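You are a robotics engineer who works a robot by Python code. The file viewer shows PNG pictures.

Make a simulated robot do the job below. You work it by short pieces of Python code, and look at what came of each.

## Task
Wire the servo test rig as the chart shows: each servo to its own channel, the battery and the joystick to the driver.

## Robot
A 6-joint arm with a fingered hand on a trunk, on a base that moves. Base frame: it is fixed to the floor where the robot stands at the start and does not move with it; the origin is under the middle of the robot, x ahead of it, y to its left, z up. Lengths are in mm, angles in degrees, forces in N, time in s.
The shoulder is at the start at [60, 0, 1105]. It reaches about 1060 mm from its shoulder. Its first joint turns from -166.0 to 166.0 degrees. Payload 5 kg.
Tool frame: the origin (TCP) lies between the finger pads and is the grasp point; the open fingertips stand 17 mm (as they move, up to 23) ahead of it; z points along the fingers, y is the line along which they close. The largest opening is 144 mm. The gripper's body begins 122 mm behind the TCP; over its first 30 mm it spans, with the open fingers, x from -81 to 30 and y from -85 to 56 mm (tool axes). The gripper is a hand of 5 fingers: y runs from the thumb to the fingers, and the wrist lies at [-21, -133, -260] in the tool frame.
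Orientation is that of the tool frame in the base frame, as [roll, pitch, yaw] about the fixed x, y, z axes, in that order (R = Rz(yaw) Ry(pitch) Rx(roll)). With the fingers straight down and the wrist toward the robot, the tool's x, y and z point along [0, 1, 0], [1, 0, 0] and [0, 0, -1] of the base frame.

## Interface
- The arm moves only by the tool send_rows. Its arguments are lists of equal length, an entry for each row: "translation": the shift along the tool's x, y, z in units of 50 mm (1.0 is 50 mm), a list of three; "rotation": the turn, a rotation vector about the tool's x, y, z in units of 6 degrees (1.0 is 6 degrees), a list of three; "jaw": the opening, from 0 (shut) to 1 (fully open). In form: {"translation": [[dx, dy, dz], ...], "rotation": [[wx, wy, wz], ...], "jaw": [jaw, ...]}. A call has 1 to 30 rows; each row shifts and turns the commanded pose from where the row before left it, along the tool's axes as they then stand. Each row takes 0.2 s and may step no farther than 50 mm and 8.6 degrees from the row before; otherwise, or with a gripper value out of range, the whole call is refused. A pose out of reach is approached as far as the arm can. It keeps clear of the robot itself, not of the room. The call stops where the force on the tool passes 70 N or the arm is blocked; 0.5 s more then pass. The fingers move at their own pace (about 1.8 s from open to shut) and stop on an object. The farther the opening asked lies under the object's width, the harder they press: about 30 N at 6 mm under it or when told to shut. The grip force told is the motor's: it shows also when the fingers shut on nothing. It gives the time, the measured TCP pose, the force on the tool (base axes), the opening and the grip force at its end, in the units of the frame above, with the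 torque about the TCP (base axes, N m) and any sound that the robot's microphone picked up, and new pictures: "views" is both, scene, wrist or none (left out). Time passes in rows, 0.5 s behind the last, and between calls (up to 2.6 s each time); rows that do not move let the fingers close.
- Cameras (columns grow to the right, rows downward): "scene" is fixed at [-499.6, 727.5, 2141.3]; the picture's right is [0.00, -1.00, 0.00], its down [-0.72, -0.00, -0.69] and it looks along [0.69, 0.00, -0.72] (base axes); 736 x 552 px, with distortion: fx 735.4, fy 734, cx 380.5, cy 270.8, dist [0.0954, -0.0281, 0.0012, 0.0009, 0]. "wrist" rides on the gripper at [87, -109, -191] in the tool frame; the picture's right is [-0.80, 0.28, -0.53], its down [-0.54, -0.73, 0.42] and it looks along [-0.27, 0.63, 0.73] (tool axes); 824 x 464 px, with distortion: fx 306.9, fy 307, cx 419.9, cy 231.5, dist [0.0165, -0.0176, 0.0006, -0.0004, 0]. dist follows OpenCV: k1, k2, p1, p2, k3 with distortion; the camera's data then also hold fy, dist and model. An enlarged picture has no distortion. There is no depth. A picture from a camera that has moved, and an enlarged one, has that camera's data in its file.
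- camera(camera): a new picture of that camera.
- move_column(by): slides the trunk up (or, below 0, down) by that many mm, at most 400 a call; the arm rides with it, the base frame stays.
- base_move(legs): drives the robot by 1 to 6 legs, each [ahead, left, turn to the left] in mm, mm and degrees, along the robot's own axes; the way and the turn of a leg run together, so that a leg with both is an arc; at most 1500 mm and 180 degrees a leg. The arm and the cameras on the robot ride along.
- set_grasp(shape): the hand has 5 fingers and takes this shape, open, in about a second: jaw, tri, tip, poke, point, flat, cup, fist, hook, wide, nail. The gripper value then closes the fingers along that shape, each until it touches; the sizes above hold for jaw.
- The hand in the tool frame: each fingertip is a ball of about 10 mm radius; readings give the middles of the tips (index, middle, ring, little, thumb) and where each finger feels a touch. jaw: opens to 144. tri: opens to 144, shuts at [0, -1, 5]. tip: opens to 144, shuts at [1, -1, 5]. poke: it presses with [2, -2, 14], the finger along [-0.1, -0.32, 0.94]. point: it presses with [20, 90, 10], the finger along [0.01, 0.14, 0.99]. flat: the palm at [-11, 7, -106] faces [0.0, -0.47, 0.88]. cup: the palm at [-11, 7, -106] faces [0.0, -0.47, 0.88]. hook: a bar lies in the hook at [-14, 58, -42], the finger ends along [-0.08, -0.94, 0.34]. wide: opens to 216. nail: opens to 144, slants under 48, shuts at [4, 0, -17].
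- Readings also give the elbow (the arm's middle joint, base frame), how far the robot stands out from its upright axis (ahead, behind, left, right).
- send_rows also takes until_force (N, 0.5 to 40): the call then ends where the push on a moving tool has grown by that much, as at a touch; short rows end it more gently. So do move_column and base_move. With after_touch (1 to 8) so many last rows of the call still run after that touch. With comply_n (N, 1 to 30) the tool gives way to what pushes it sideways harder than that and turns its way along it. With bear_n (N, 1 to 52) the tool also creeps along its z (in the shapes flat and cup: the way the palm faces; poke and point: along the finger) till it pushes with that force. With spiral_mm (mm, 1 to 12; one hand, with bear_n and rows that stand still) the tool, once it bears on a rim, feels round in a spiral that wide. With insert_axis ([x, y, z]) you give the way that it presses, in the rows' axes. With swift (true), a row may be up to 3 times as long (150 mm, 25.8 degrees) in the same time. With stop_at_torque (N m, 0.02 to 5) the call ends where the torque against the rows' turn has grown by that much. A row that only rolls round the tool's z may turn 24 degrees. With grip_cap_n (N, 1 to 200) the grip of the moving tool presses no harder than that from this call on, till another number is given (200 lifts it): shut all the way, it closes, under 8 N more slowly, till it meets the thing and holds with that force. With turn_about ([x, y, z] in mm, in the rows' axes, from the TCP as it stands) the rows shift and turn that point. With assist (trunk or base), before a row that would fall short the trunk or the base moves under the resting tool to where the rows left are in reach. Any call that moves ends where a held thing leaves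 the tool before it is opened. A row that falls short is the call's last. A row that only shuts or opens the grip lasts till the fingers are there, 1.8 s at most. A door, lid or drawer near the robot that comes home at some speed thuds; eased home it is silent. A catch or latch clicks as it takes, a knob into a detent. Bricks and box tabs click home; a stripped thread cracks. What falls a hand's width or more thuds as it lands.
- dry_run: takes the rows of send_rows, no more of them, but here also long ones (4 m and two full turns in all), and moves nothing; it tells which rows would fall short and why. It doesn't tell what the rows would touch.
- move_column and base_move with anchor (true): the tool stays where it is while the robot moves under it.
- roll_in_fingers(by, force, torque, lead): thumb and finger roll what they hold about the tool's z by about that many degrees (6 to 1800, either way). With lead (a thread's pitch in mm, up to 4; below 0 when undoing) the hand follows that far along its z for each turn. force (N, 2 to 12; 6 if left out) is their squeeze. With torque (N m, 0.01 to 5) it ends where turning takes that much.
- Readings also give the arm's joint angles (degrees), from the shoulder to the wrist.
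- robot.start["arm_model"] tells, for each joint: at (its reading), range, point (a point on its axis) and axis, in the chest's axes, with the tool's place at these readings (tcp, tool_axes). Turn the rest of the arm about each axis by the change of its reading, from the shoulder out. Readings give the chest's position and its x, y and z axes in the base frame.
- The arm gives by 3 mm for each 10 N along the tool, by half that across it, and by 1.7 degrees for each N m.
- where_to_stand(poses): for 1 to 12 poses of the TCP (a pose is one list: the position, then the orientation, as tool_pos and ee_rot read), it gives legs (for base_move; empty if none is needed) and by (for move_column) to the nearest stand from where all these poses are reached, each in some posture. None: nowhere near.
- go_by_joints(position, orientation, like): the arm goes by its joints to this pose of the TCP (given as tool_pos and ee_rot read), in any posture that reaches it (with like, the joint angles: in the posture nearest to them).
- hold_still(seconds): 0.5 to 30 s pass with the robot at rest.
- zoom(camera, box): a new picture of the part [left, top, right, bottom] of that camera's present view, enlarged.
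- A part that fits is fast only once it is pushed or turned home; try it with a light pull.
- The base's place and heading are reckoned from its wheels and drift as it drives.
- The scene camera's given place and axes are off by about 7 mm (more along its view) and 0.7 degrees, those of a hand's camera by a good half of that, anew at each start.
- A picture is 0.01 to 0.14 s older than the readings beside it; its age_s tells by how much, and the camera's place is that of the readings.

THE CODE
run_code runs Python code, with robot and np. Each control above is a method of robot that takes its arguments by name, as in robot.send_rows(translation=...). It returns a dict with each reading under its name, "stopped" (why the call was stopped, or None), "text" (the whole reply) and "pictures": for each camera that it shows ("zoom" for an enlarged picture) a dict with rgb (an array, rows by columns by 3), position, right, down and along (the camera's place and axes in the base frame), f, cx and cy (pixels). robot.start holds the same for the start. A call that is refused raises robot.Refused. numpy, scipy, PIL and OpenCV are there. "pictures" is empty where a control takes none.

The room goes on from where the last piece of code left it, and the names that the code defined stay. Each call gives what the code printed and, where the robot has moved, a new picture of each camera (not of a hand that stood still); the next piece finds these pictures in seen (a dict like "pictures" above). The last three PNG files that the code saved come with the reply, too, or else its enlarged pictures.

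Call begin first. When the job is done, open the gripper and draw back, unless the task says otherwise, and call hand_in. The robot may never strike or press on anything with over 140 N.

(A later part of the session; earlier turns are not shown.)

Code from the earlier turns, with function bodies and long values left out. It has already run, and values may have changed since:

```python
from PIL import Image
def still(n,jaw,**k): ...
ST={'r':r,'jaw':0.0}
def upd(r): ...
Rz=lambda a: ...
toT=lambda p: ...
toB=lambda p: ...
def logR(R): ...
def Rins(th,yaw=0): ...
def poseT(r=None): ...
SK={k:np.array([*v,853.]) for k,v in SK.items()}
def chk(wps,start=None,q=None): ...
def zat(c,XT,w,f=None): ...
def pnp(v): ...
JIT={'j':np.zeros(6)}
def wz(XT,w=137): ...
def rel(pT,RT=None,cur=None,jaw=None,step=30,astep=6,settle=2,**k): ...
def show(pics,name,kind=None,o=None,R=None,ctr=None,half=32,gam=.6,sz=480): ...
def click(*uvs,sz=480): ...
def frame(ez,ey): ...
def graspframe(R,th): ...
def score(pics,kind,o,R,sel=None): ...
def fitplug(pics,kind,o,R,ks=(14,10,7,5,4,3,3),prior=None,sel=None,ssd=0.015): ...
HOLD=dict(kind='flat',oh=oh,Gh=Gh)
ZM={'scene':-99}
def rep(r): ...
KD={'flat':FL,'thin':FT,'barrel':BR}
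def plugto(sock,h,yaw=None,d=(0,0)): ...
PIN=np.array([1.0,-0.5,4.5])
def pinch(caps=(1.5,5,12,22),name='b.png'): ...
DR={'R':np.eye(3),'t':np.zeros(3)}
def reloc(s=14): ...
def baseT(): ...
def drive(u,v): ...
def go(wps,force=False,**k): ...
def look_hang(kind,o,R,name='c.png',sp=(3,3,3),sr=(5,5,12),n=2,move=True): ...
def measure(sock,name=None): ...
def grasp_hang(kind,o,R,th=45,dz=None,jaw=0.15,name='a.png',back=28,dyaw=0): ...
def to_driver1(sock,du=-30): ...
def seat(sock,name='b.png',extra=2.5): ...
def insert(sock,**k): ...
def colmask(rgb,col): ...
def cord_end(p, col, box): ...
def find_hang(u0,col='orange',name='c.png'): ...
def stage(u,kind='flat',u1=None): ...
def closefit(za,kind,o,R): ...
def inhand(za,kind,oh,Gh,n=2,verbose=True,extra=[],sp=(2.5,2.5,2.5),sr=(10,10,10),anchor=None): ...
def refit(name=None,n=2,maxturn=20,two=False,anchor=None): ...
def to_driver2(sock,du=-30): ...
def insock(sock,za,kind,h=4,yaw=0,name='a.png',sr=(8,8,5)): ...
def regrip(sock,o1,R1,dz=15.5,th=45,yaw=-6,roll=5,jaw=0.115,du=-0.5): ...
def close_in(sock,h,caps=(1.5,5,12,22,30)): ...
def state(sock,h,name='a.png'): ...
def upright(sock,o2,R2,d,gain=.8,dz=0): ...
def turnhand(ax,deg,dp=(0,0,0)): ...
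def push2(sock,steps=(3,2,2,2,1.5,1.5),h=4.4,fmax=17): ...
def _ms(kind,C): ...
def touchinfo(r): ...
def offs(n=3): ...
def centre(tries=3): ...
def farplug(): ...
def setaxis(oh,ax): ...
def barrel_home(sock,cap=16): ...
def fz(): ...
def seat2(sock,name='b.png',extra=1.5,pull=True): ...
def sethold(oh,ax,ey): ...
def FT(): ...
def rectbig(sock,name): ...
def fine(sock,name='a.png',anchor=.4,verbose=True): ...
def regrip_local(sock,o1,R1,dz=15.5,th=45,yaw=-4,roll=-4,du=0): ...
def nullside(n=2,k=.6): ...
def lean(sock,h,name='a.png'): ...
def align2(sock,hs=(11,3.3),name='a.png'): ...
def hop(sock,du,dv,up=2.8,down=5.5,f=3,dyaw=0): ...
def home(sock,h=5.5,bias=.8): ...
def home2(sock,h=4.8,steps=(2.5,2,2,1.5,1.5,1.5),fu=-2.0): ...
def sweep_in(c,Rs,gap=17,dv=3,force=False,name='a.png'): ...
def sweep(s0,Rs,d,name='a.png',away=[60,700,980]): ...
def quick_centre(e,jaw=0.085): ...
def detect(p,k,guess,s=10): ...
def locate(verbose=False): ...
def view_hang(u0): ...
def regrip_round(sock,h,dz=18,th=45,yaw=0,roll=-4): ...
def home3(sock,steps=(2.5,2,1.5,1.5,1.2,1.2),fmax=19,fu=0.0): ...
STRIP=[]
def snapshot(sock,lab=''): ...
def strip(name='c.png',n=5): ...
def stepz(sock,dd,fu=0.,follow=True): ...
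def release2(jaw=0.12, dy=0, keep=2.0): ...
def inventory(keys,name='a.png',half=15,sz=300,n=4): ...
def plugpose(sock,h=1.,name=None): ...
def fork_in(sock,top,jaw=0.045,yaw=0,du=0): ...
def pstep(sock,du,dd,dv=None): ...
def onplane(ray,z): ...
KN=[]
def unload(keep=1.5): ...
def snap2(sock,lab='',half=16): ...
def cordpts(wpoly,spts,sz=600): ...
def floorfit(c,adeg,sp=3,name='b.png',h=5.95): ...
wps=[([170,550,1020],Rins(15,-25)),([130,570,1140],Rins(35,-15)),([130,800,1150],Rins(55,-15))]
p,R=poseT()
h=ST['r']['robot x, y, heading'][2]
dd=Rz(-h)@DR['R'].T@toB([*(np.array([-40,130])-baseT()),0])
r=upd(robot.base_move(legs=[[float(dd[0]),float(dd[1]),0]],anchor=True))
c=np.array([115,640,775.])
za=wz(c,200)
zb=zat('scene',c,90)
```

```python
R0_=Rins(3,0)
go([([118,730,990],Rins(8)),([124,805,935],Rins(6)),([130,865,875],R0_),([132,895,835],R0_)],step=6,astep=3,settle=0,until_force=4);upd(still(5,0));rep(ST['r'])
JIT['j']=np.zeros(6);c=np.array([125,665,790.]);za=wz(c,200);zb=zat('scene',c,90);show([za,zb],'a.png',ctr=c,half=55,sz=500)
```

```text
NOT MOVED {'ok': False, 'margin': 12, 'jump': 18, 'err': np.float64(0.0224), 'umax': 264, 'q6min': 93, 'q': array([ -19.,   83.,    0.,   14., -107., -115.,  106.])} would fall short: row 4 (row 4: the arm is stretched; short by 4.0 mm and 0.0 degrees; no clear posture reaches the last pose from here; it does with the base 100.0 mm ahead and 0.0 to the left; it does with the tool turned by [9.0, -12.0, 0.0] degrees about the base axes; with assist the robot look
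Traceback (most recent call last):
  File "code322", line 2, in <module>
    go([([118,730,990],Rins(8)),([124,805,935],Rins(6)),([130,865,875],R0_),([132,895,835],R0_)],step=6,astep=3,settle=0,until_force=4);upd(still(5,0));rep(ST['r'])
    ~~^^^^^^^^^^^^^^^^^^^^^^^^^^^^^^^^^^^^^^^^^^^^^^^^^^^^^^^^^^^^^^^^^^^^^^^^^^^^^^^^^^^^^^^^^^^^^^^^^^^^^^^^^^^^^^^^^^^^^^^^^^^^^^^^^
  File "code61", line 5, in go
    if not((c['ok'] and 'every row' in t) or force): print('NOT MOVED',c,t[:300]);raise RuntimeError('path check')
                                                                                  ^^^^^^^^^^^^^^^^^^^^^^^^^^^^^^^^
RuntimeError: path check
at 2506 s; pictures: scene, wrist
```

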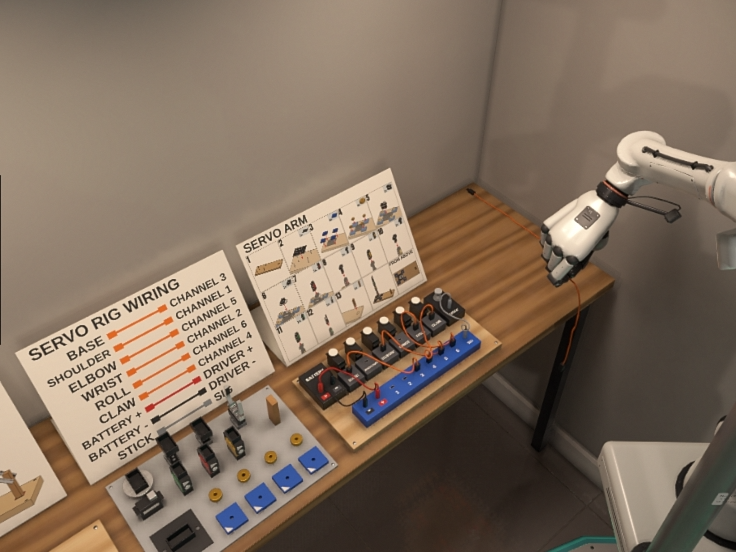

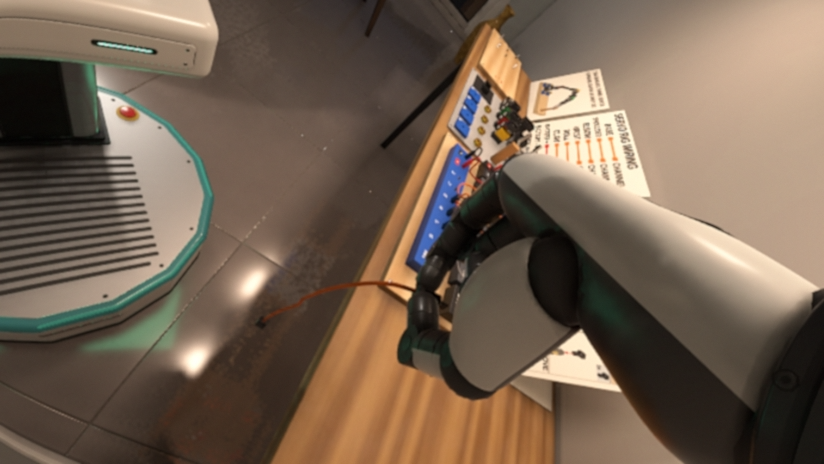

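```python
h=ST['r']['robot x, y, heading'][2];dd=Rz(-h)@DR['R'].T@toB([*(np.array([0,175])-baseT()),0])
r=upd(robot.base_move(legs=[[float(dd[0]),float(dd[1]),0]],anchor=True));ST['cur']=None;rep(r);print(baseT(),poseT()[0])
R0_=Rins(2,-8)
go([([122,730,990],Rins(8,-3)),([134,805,935],Rins(6,-6)),([145,865,875],R0_),([150,895,835],R0_)],step=6,astep=3,settle=0,until_force=4);upd(still(5,0));rep(ST['r'])
JIT['j']=np.zeros(6);c=np.array([125,665,790.]);za=wz(c,200);zb=zat('scene',c,90);show([za,zb],'a.png',ctr=c,half=55,sz=500)
```

```text
{'contact_force': [-0.6, -0.6, 0.0], 'touch': [[4.2, 3.1, -16.7], None, None, None, [4.5, -5.0, -15.6]], 'width': 2.2, 'gripper_force': 8.0} [] None
[ -0.05 173.85] [ 116.92  666.21 1020.5 ]
{'contact_force': [-0.5, -0.8, -0.3], 'touch': [[4.3, 3.7, -16.1], None, None, None, [3.4, -5.3, -15.9]], 'width': 2.4, 'gripper_force': 8.4} [] None
at 2523 s; pictures: scene, wrist, a.png
```

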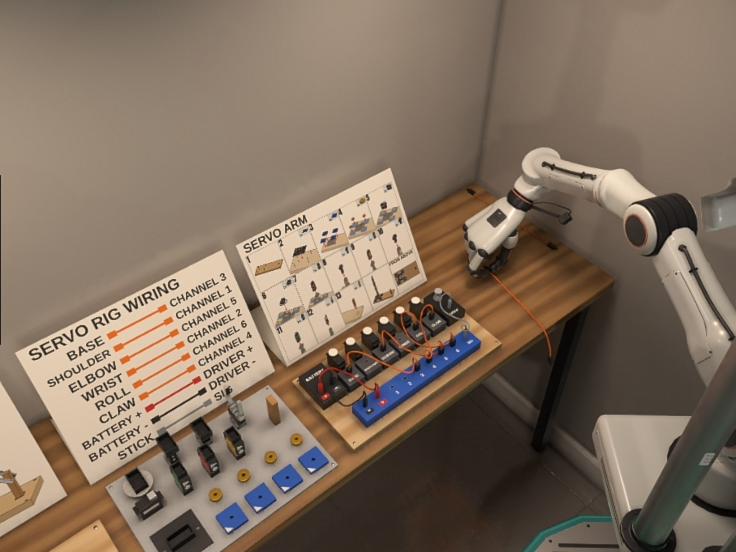

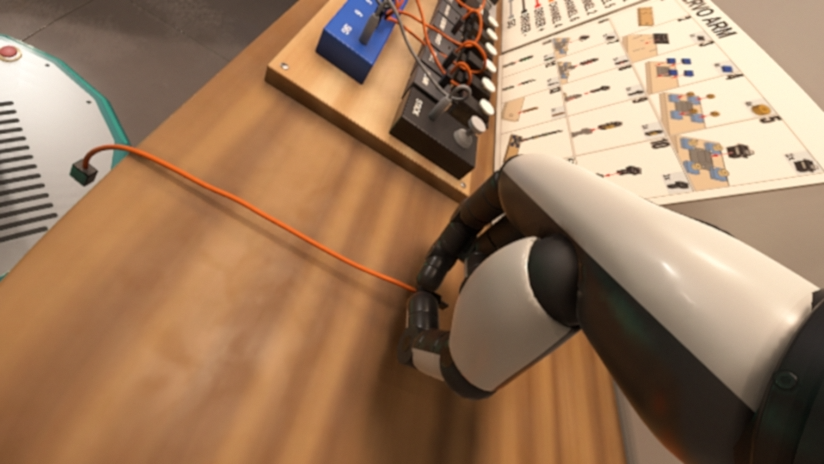

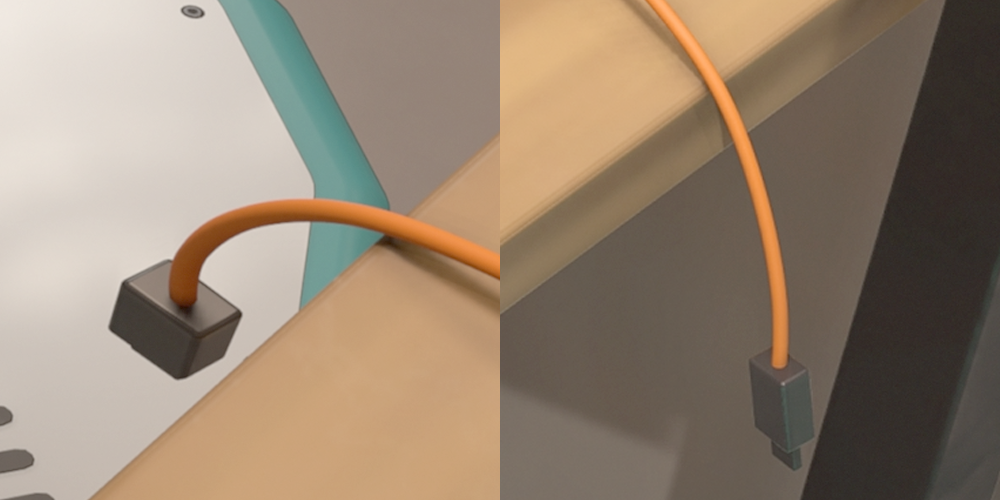

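```python
R0_=Rins(0,-8)
go([([153,921,824],R0_)],step=4,astep=2,settle=1,until_force=4)
r=rel([153,921,811],R0_,step=1,settle=0,until_force=2.0);rep(r);p,R=poseT();print(p);ST['cur']=(p,R)
p=np.array([p[0],p[1],max(p[2],814.5)+0.3]);r=rel(p,R,jaw=0.145,settle=6);rep(r)
STRIP.clear()
def shot():
    c=p+R@[3,0,-10];show([wz(c,137),zat('scene',np.array([128,665,795.]),70)],'c.png',ctr=c,half=30,sz=300);a_=np.array(Image.open('c.png'))[:,:300]
    show([zat('scene',np.array([128,660,795.]),80)],'c.png',ctr=np.array([128,660,795.]),half=45,sz=300);STRIP.append(np.vstack([a_,np.array(Image.open('c.png'))]))
shot();ey=R[:,1]
for dl,up in ((7,0.5),(13,3.3),(21,4)):
    r=rel(p+dl*ey+[0,0,up],R,step=1.2,settle=2,until_force=3);shot()
strip(n=4)
```

```text
STOP stopped in row 12: the force on the tool changed by as much as was asked; the commanded pose now lies on the row's line, as far along as the tool got
{'contact_force': [0.1, 0.2, 1.0], 'touch': [[4.0, 3.7, -14.7], None, None, None, [3.6, -4.5, -16.2]], 'width': 2.5, 'gripper_force': 8.3} [] stopped in row 12: the force on the tool changed by as much as was asked; the commanded pose now lies on the row's line, as far along as the tool got
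[151.35 919.3  814.5 ]
{'contact_force': [0.0, -0.4, -0.5], 'touch': None, 'width': 21.0, 'gripper_force': 0.1} [] None
at 2536 s; pictures: scene, wrist, c.png
```

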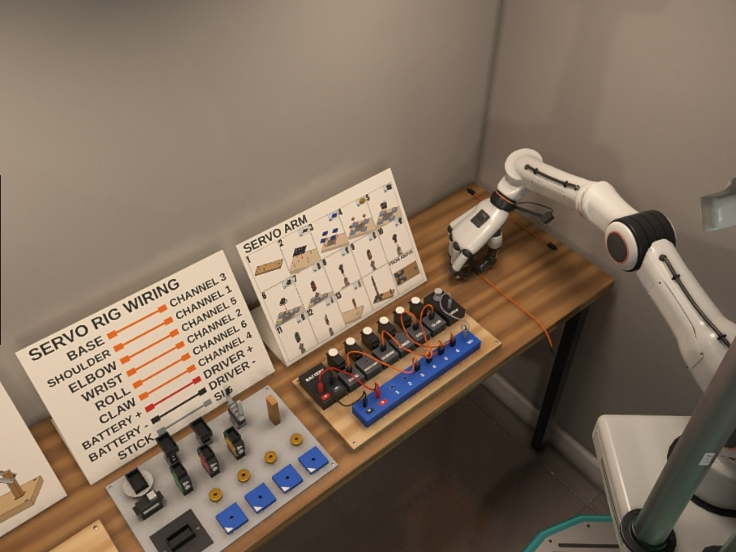

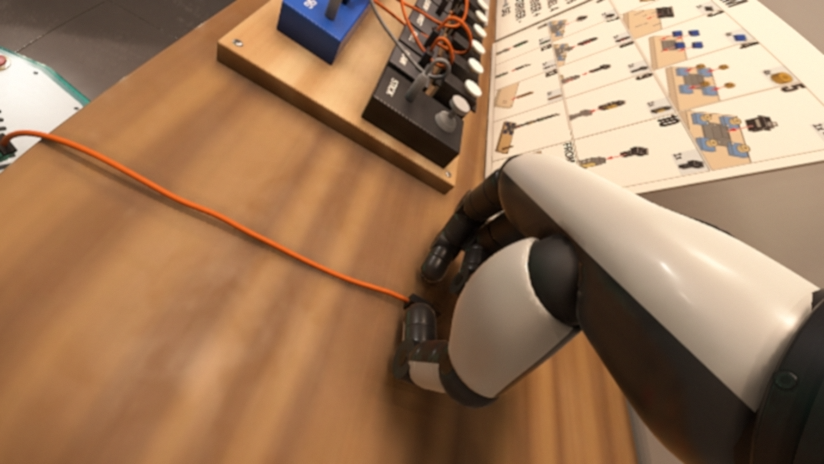

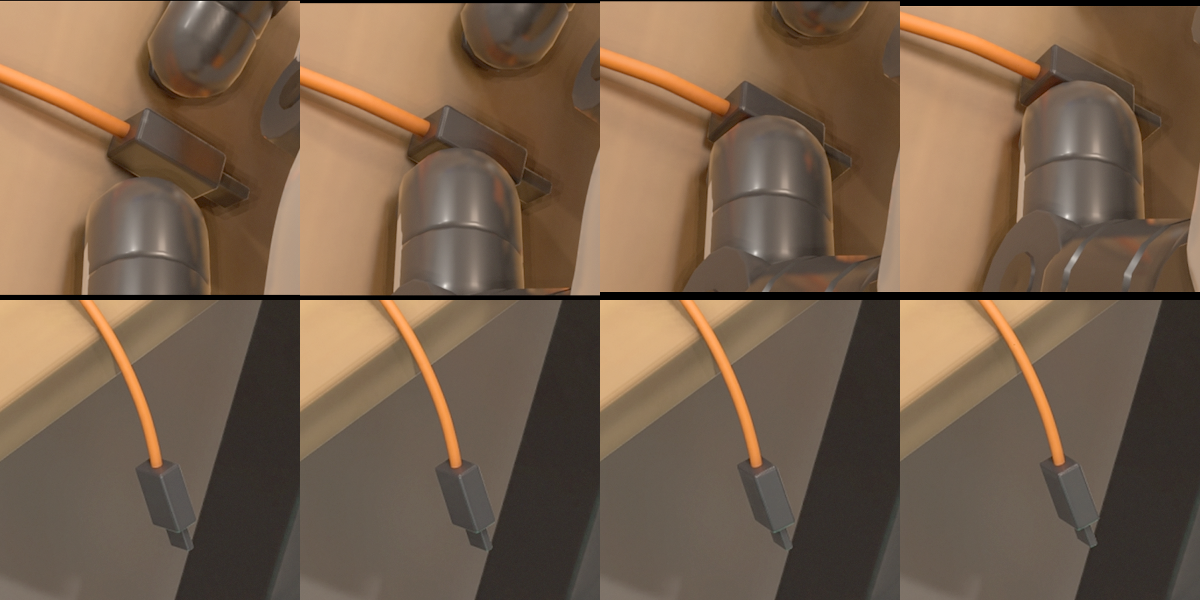

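```python
p=p+14*ey
for dl,up in ((9,6.3),(12,8.3),(16,9),(21,9)):
    r=rel(p+dl*ey+[0,0,up],R,step=1.0,settle=2,until_force=3);shot()
strip(n=4)
```

```text
at 2543 s; pictures: scene, wrist, c.png
```

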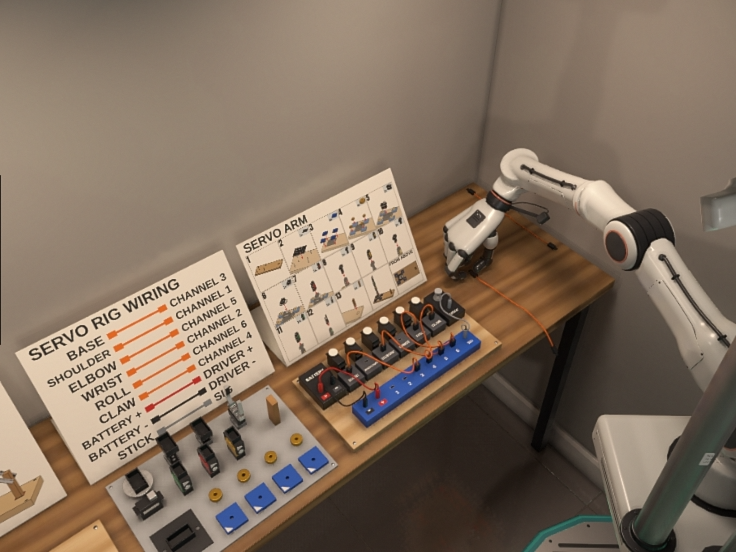

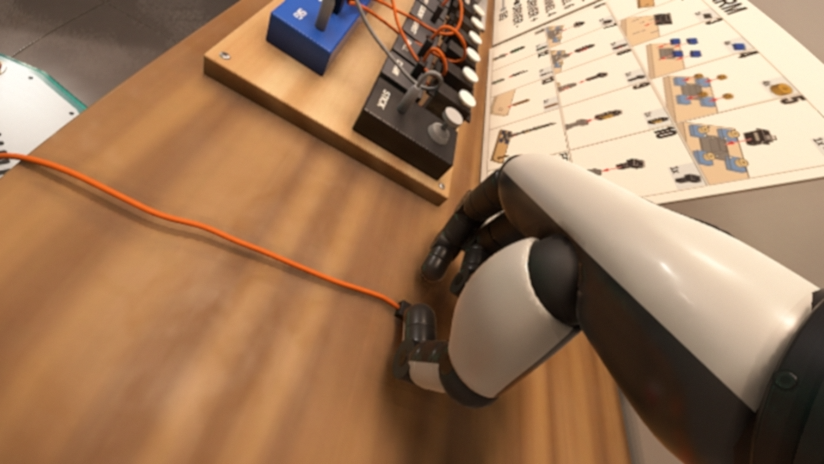

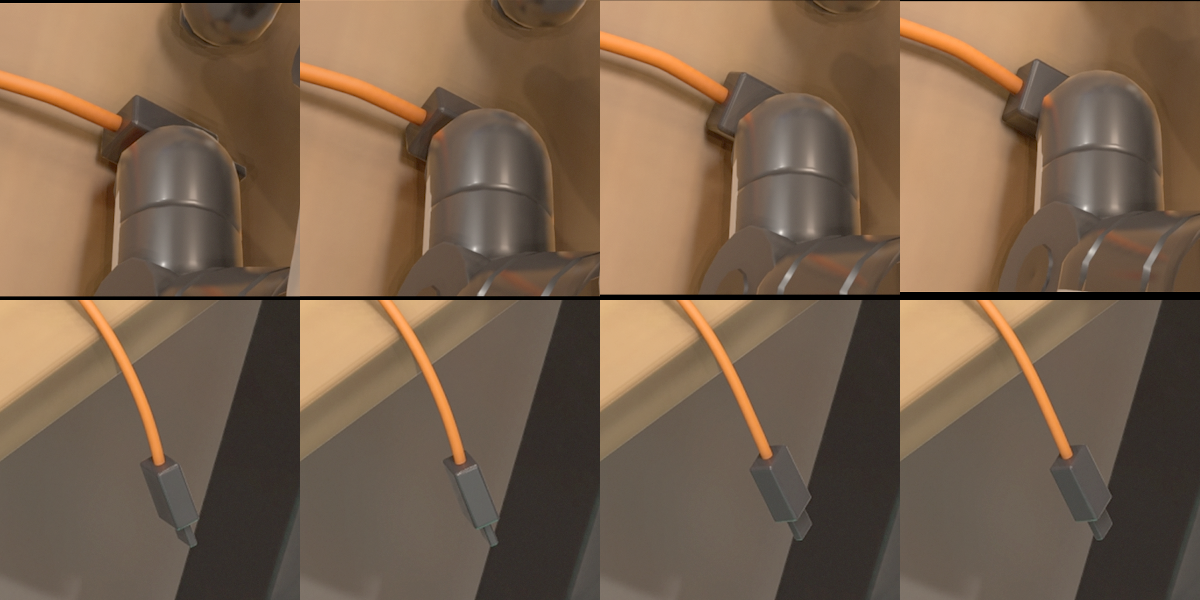

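```python
p,R=ST['cur']
go([(p+[4,0,25],R)],step=4,settle=0,until_force=3)
go([([150,860,900],Rins(5,-8)),([150,720,930],Rins(15)),([150,610,890],Rins(33))],step=18,astep=4,settle=0)
upd(robot.set_grasp(shape='tip'));upd(still(3,0.15));ST['jaw']=0.15
go([([145,600,835],Rins(40))],step=14,astep=4);upd(robot.hold_still(seconds=1));JIT['j']=np.zeros(6)
c=np.array([125,652,785.]);za=wz(c,200);zb=zat('scene',c,80);show([za,zb],'a.png',ctr=c,half=40,sz=500)
```

```text
at 2557 s; pictures: scene, wrist, a.png
```

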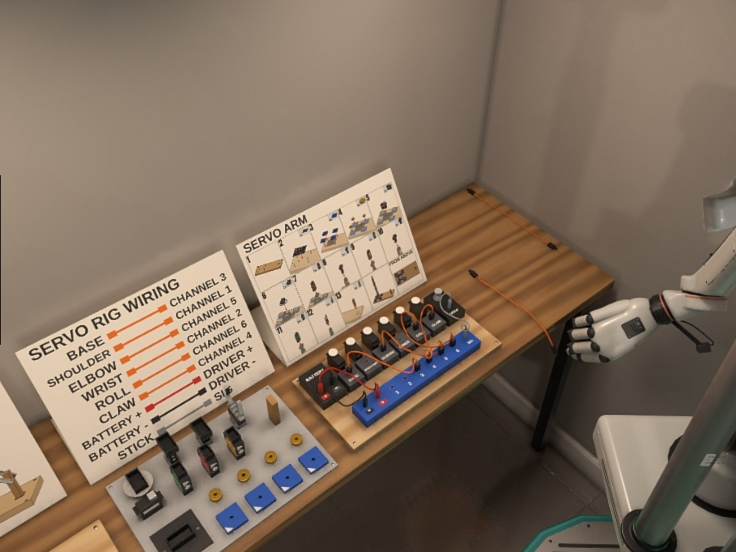

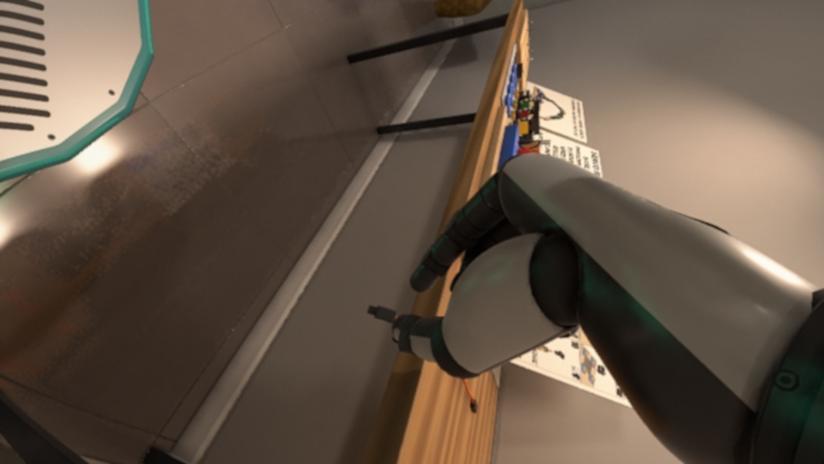

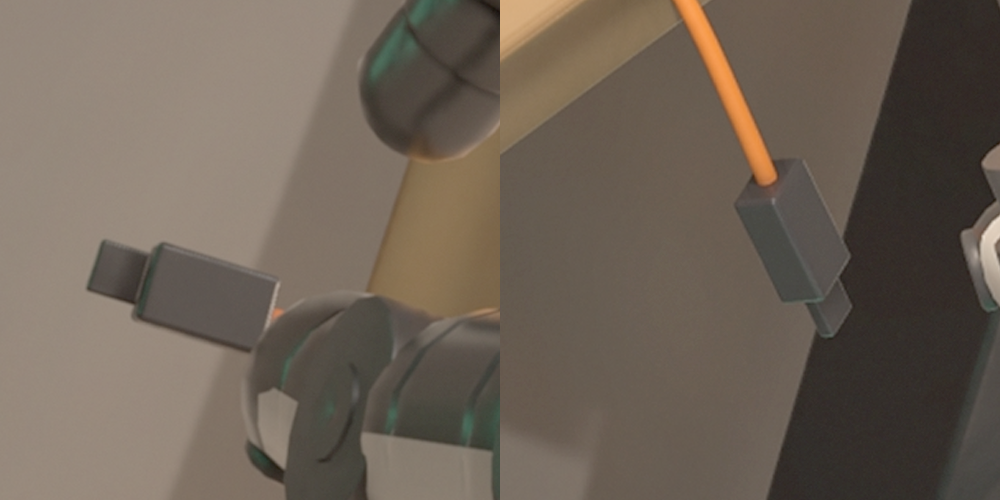

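```python
a,e=click((266,313),(768,180),sz=500);b,e2=click((96,267),(837,323),sz=500);ax=(b-a)/np.linalg.norm(b-a);print(a,e,ax,e2)
o,R,s=look_hang('flat',a+19.5*ax,frame(ax,Rz(10)@[-1,0,0]),sp=(2,2,2),sr=(5,5,14),n=2)
print(R)
Rg,G=graspframe(R,45);pg=o-15*R[:,2]-Rg@PIN
print('z',Rg[:,2],[np.round((pg+Rg@(q+[0,0,4]))).tolist() for q in KN],chk([(pg+28*R[:,0],Rg),(pg,Rg)]))
```

```text
[133.38 656.73 789.71] [0.87, 0.87] [ 0.13 -0.58 -0.8 ] [0.25, 0.25]
hang [135.73 645.17 774.67] score 0.94 each [1.0, 0.89] axis [ 0.12 -0.6  -0.79] yaw 21.0
[[ 0.36 -0.93  0.12]
 [-0.72 -0.35 -0.6 ]
 [ 0.6   0.13 -0.79]]
z [-0.17  0.08 -0.98] [[90.0, 660.0, 820.0], [98.0, 690.0, 822.0], [108.0, 714.0, 835.0]] {'ok': True, 'margin': 10, 'jump': 7, 'err': np.float64(0.0), 'umax': 306, 'q6min': 67, 'q': array([ -11.,   42.,    0.,  101., -121.,  -86.,   43.])}
at 2558 s; pictures: scene, wrist, c.png
```

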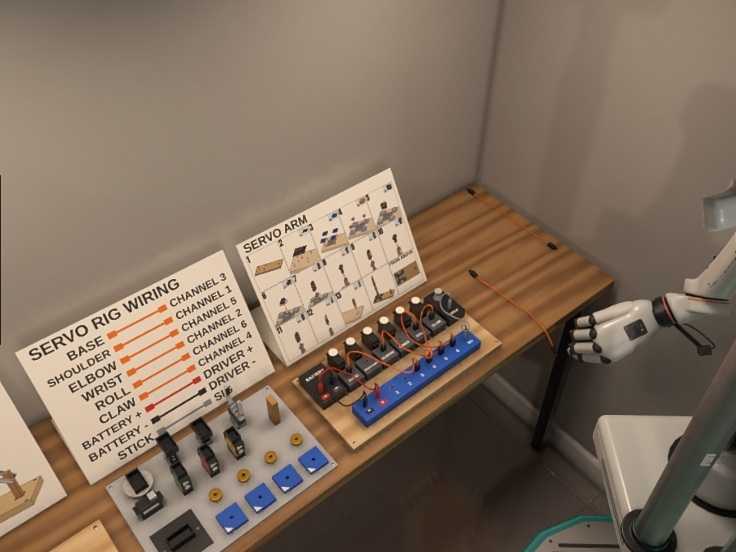

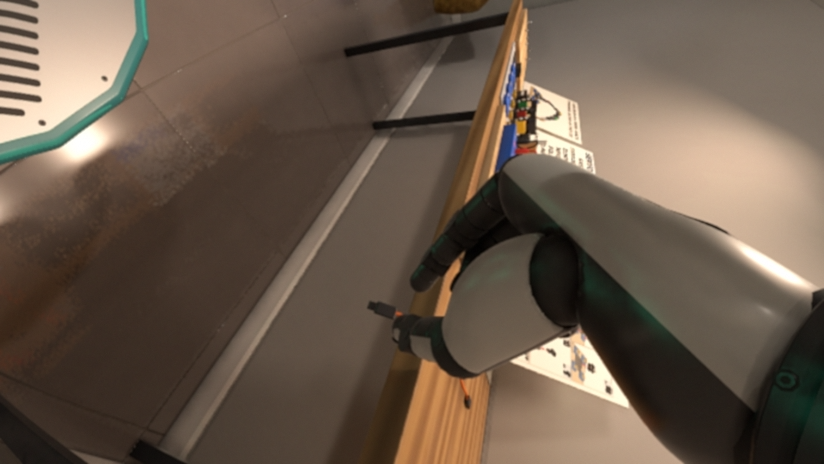

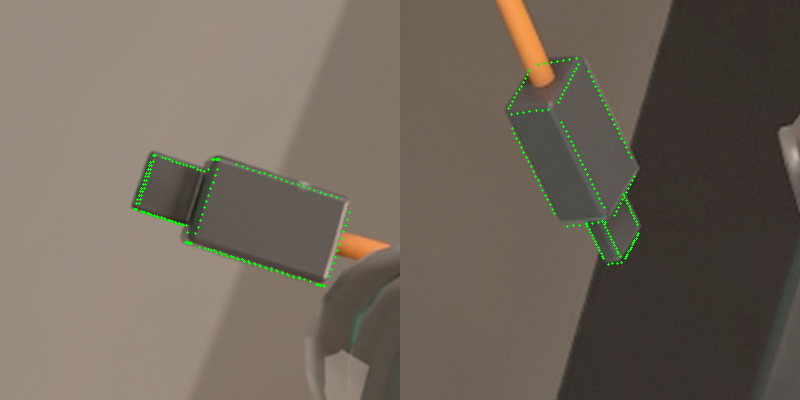

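```python
grasp_hang('flat',o,R,th=50,dz=15.5,jaw=0.15);rep(ST['r'])
pinch(caps=(1.5,5,12));touchinfo(ST['r'])
```

```text
pinch point in plug frame [  0.04  -0.49 -15.5 ] score 0.98 scale 1.001
{'contact_force': [-0.1, 0.1, 0.8], 'touch': None, 'width': 19.8, 'gripper_force': 0.1} [] None
1.5 8.8 1.2 [[0.5, 3.5, 6.1], None, None, None, [-0.4, -8.6, 4.8]]
5 8.4 5.2 [[1.7, 4.8, 6.5], None, None, None, [0.3, -7.3, 3.9]]
12 7.7 11.8 [[1.3, 5.0, 5.2], None, None, None, [-0.6, -7.4, 3.5]]
score 0.97 scale 1.003 shoulder [13.36 -2.39 13.81] axis [ 0.78 -0.08  0.62] theta 51.2 ey [0.02 0.99 0.11] pinch in plug [ -0.6    0.5  -15.87]
w 7.7 F 11.8 idx [ 2.7 12.5  6.1] th [ -0.3 -16.4   4.1] contact-tip (plug axes) [-0.77 -7.58 -1.01] [ 0.97  8.87 -1.37]
at 2566 s; pictures: scene, wrist, a.png, b.png
```

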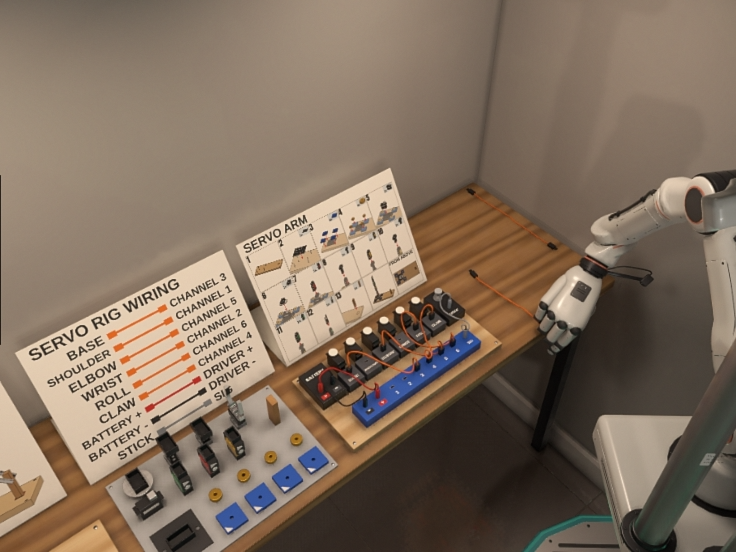

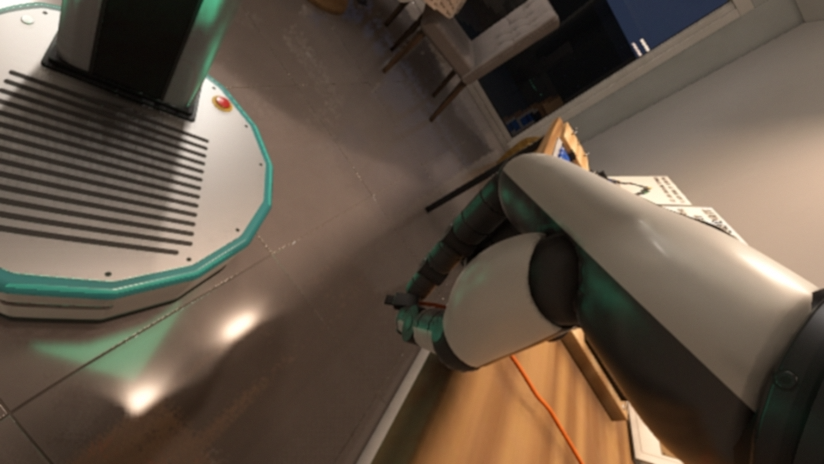

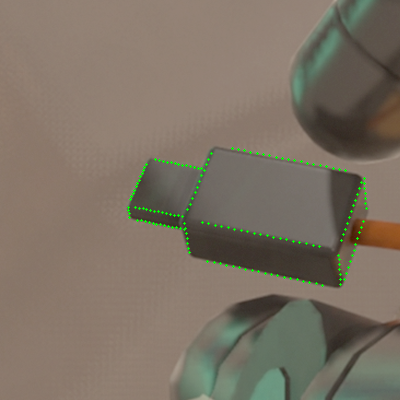

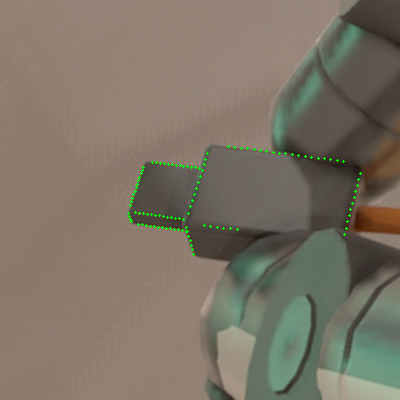

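```python
u=135;p,R=ST['cur']
go([(p+[0,-6,25],R),([u,652,850],Rins(24,8)),([u,690,930],Rins(28)),([u,770,1040],Rins(28)),([u,830,1130],Rins(28)),([u-10,780,1165],Rins(28))],step=12,astep=3,settle=0);upd(still(3,0));touchinfo(ST['r'])
drive(-150,50);reloc()
sock='2';HOLD['yaw']=0;u=SK[sock][0]-20
go([([-100,605,1160],Rins(28)),([u,600,1150],Rins(25)),([u,600,1020],Rins(15))],step=14,astep=3,settle=0);upd(still(3,0));touchinfo(ST['r'])
refit('b.png',two=True)
```

```text
w 7.7 F 11.9 idx [ 2.7 12.5  6.1] th [ -0.3 -16.4   4.1] contact-tip (plug axes) [-0.96 -7.68 -1.24] [ 1.69  9.4  -0.42]
base [-152.46   50.01] None
18 offset [-2.98 -1.62] sd [0.26 0.18]
reloc [ 1.98 -0.39 -0.04] inliers 17 of 18
w 6.2 F 12.1 idx [ 2.7 12.5  6.1] th [  0.1 -16.3   4.4] contact-tip (plug axes) [-1.06 -7.71 -1.67] [0.68 9.33 0.27]
score 0.99 scale 0.997 shoulder [13.82 -2.11 14.08] axis [ 0.78 -0.06  0.62] theta 51.3 ey [-0.   1.   0.1] pinch in plug [ -0.79   0.69 -15.98]
  turned 1.4 since last sockets 7
at 2593 s; pictures: scene, wrist, b.png
```

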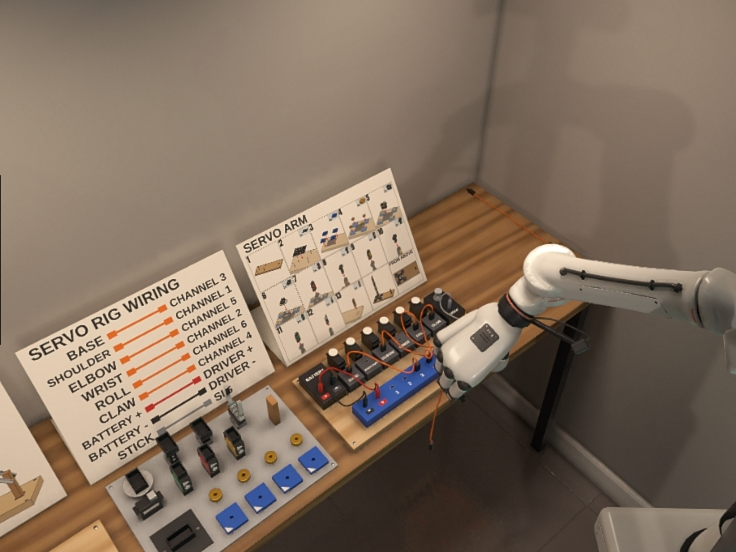

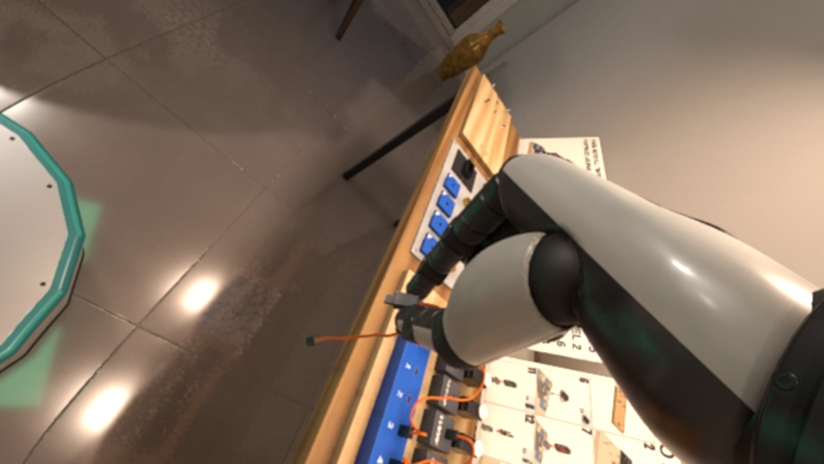

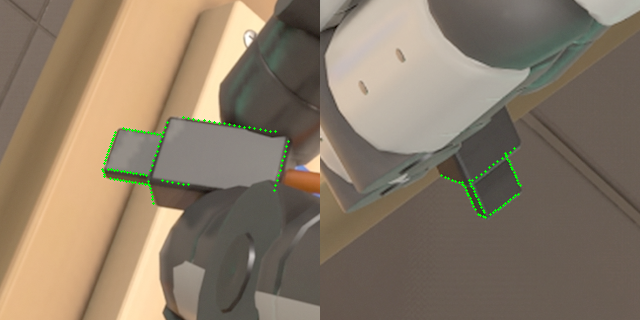

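```python
pt,Rt=plugto(sock,26)
go([([u,615,960],Rins(25)),([u,680,948],Rins(38)),(pt+[-10,-22,8],Rt),(pt,Rt)],step=9,astep=3,settle=0,until_force=4);upd(still(2,0));touchinfo(ST['r'])
measure(sock,'b.png')
c=SK[sock]+[0,0,15];show([wz(c,260),zat('scene',c,120)],'a.png',ctr=c,half=65,sz=520)
```

```text
w 5.3 F 12.0 idx [ 1.  10.6  6.8] th [ -0.9 -15.8   3.9] contact-tip (plug axes) [ 0.37 -6.16 -0.04] [0.59 7.95 0.95]
  track score 0.80 shift [-0.42 -0.44  0.07] turn 0.9
  n 12 tip-socket [ 0.71  0.03 25.82] axis [ 0.02  0.   -1.  ] twist 0.5
at 2605 s; pictures: scene, wrist, b.png, a.png
```

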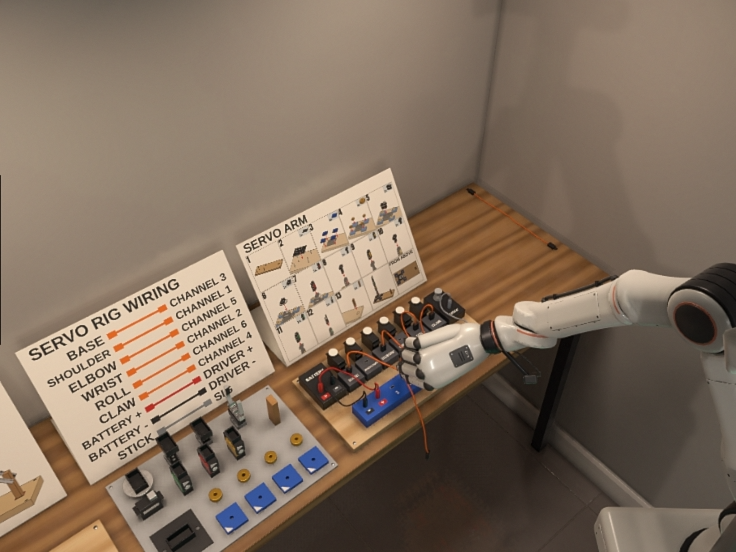

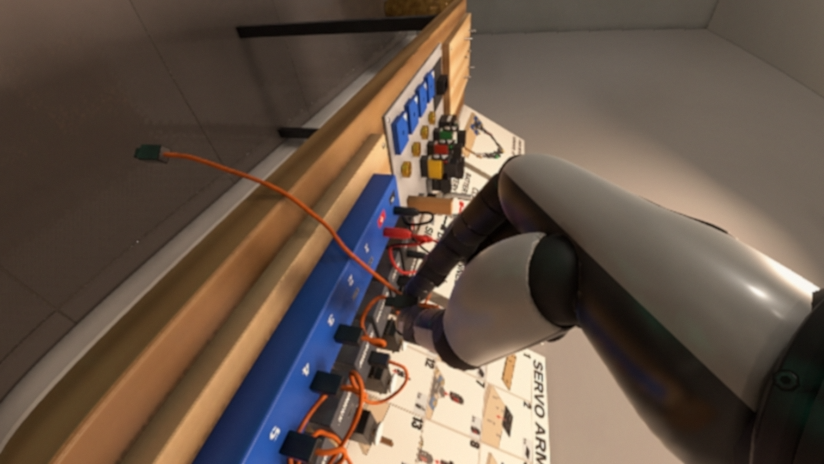

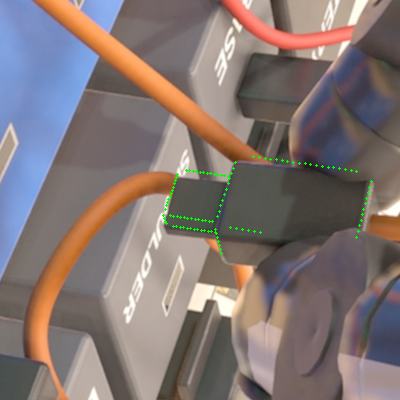

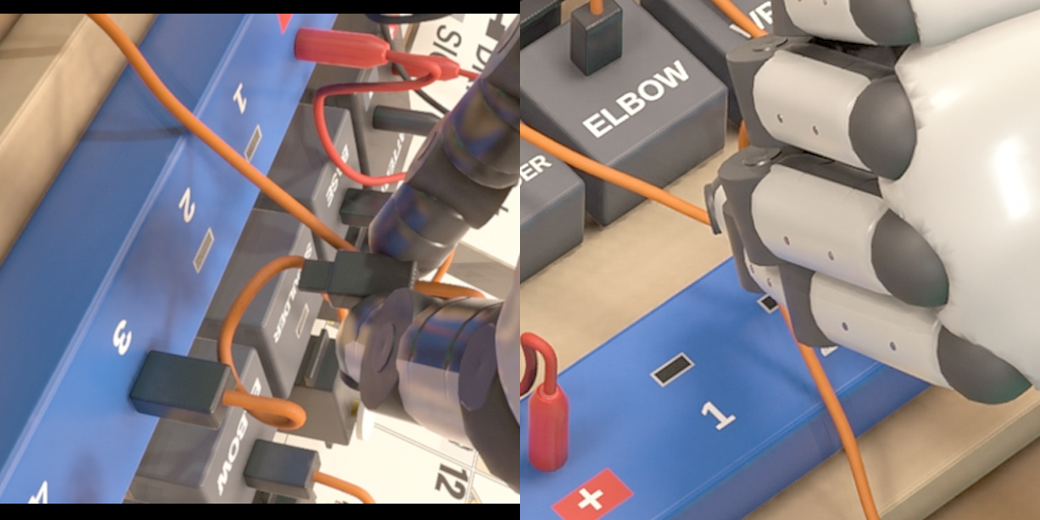

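```python
go([plugto(sock,10)],step=4,astep=2,settle=2,until_force=3)
fine(sock,'a.png',anchor=.25);touchinfo(ST['r'])
print(HOLD['Gh'],np.degrees(np.arccos(HOLD['Gh'][2,2])))
```

```text
fine 0.92 tip [ 1.05  0.22 10.53] axis [ 0.05 -0.02 -1.  ] twist [np.float64(9.1), np.float64(8.9), np.float64(-0.5)] n 11
w 5.3 F 11.8 idx [ 1.  10.6  6.8] th [ -0.9 -15.8   3.9] contact-tip (plug axes) [ 1.08 -6.86  0.98] [-0.79  8.51 -0.12]
[[ 0.6   0.15  0.79]
 [-0.09  0.99 -0.12]
 [-0.79  0.01  0.61]] 52.64583027232863
at 2606 s; pictures: scene, wrist, a.png
```

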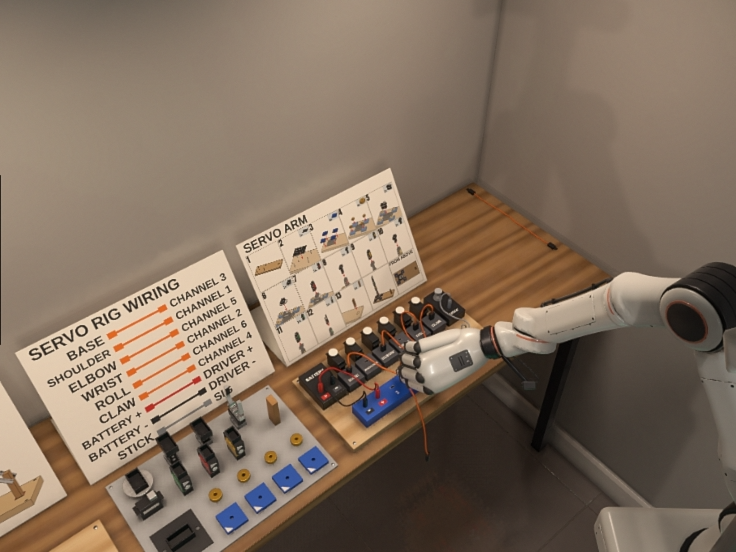

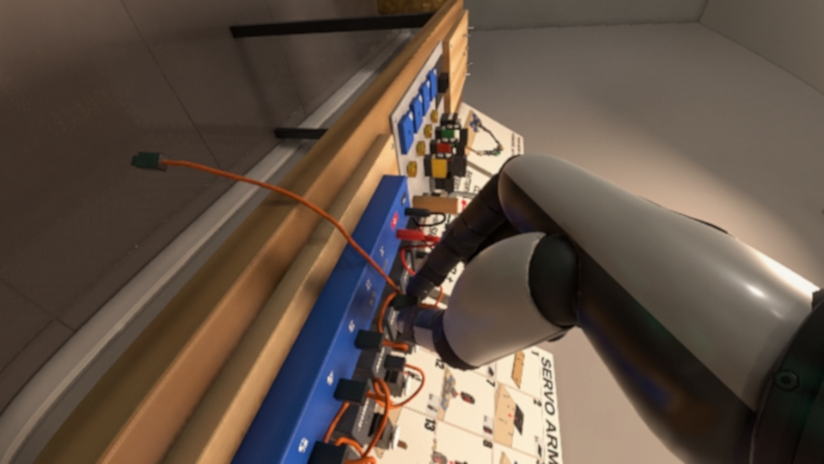

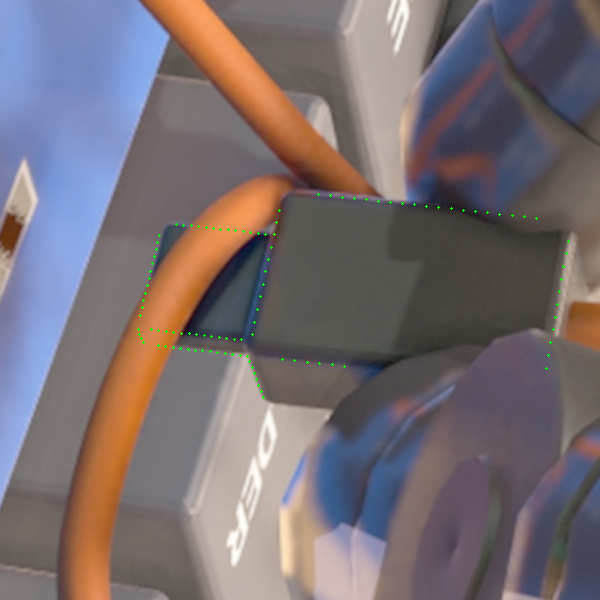

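```python
p,R=ST['cur'];rel(p+[0,0,22],R,step=3,settle=1,until_force=3)
go([(p+[-6,-62,34],R)],step=6,settle=2,until_force=3);locate(True);touchinfo(ST['r'])
c=SK[sock]+[5,10,15];show([wz(c,220),zat('scene',c,100)],'a.png',ctr=c,half=55,sz=600)
```

```text
locate 9 [-239.79  700.47  938.57] reading [-239.49  701.28  937.1 ]
w 5.3 F 11.9 idx [ 1.  10.6  6.8] th [ -0.9 -15.8   3.9] contact-tip (plug axes) [ 1.49 -6.78  0.53] [-0.37  7.67  0.11]
at 2612 s; pictures: scene, wrist, a.png
```

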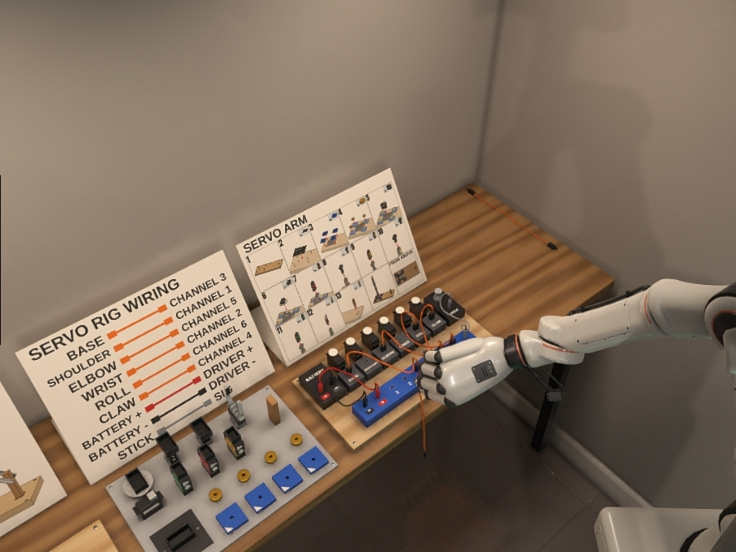

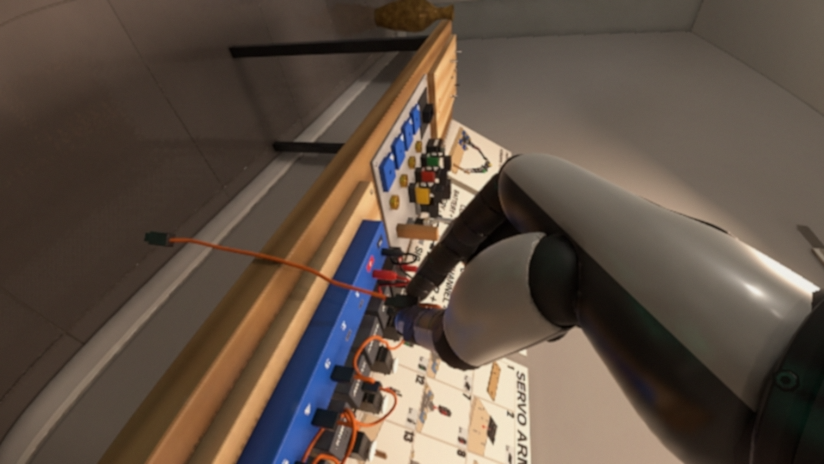

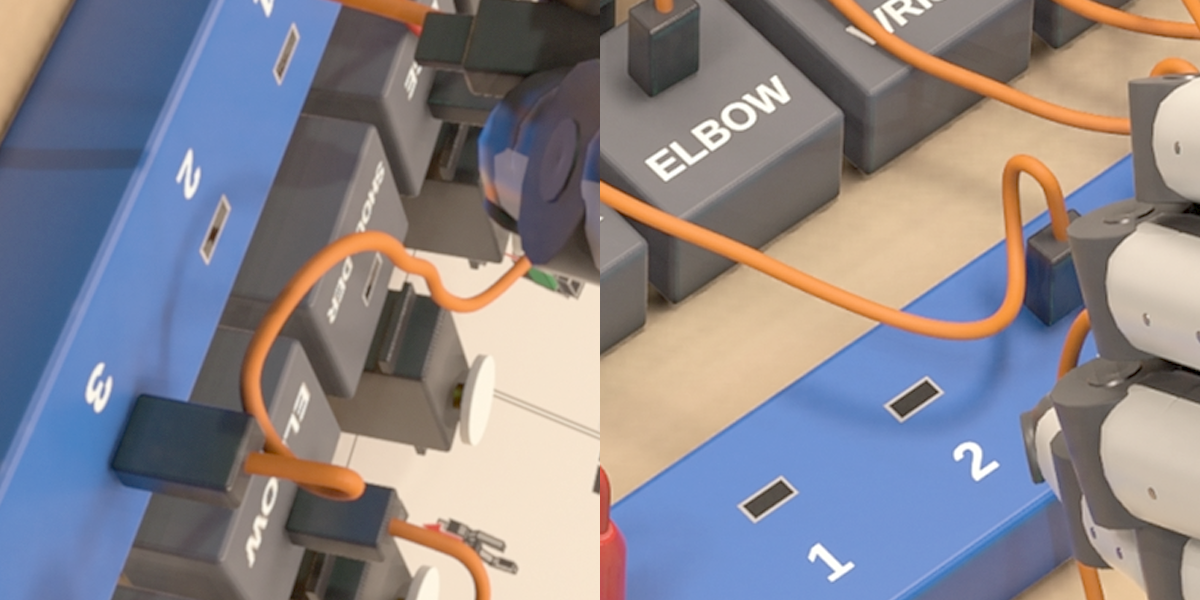

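```python
wpoly=[(310,475),(275,445),(255,410),(250,370),(265,328),(292,290),(322,260),(355,242),(380,240),(402,258),(427,270),(438,297),(465,305),(495,292),(525,265)]
_=cordpts(wpoly,[(1012,200),(1016,260),(1012,305),(990,326),(955,332),(915,323),(860,304),(800,280),(720,243),(640,208)])
```

```text
(1012, 200) [30.92  9.25 23.86] [0.12, 0.12] [295. 462.]
(1016, 260) [ 10.87 -13.21  45.79] [0.01, 0.01] [442. 298.]
(1012, 305) [  7.3  -16.61  39.05] [0.03, 0.03] [404. 259.]
(990, 326) [11.51 -7.09 19.45] [0.01, 0.01] [290. 293.]
(955, 332) [ 4.46 -5.43 22.05] [0.09, 0.09] [322. 260.]
(915, 323) [ 1.91  2.46 18.59] [0.03, 0.03] [317. 265.]
(860, 304) [-6.76  7.95 25.87] [0.02, 0.02] [380. 240.]
(800, 280) [-0.03 31.67  2.85] [0.03, 0.03] [272. 318.]
(720, 243) [-16.48  35.49  23.89] [0.05, 0.05] [412. 263.]
(640, 208) [-22.11  51.42  22.75] [0.03, 0.03] [429. 274.]
at 2612 s; pictures: none, as the robot has not moved
```

```python
HOLD['Gh']=HOLD['Gh']@Rz(5)
go([plugto(sock,20,d=(-3,-45)),plugto(sock,5,d=(-1,-24))],step=5,astep=2,settle=2,until_force=3)
def fine2(sock,name='a.png',anchor=.25,th=None):
    pt,Rt=locate();kind=HOLD['kind'];L=KD[kind]['l'];o0=pt+Rt@HOLD['oh'];Rb=Rt@HOLD['Gh'];za=wz(o0,100);ZM['held']=True
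    dv=o0-toT(za['position']);dv/=np.linalg.norm(dv);res=[]
    for tw in (-8,-4,0,4,8):
        R0=Rz(tw)@Rb
        pr=lambda oo,Rr:np.r_[(oo-o0)@dv/anchor,np.degrees(logR(R0.T@Rr))/[4,1.5,10]]
        o1,R1=fitplug([za],kind,o0,R0,ks=(8,6,4,3,2,2,1.5),prior=pr,ssd=.003);res.append((score([za],kind,o1,R1*ST['S']),o1,R1))
    res.sort(key=lambda x:-x[0]);s,o1,R1=res[0]
    print('fine tip',o1+L*R1[:,2]-SK[sock],'axis',R1[:,2],'twist/score',[(round(float(np.degrees(np.arctan2(-r[2][1,1],-r[2][0,1]))),1),round(float(r[0]),2)) for r in res],'n',JIT['n'])
    if name: show([za],name,kind,o1,R1,ctr=o1+[0,0,2],half=20,sz=600)
    ZM['held']=False
    if s<.85: raise RuntimeError('poor fit')
    HOLD.update(oh=Rt.T@(o1-pt),Gh=Rt.T@R1)
fine2(sock);touchinfo(ST['r'])
```

```text
fine tip [ -1.73 -23.56   3.94] axis [-0.01  0.01 -1.  ] twist/score [(4.9, 0.98), (4.4, 0.98), (4.8, 0.98), (4.9, 0.98), (4.6, 0.98)] n 8
w 5.3 F 12.3 idx [ 1.  10.6  6.8] th [ -0.9 -15.8   3.9] contact-tip (plug axes) [ 1.64 -6.74 -0.13] [-0.85  7.82  1.12]
at 2617 s; pictures: scene, wrist, a.png
```

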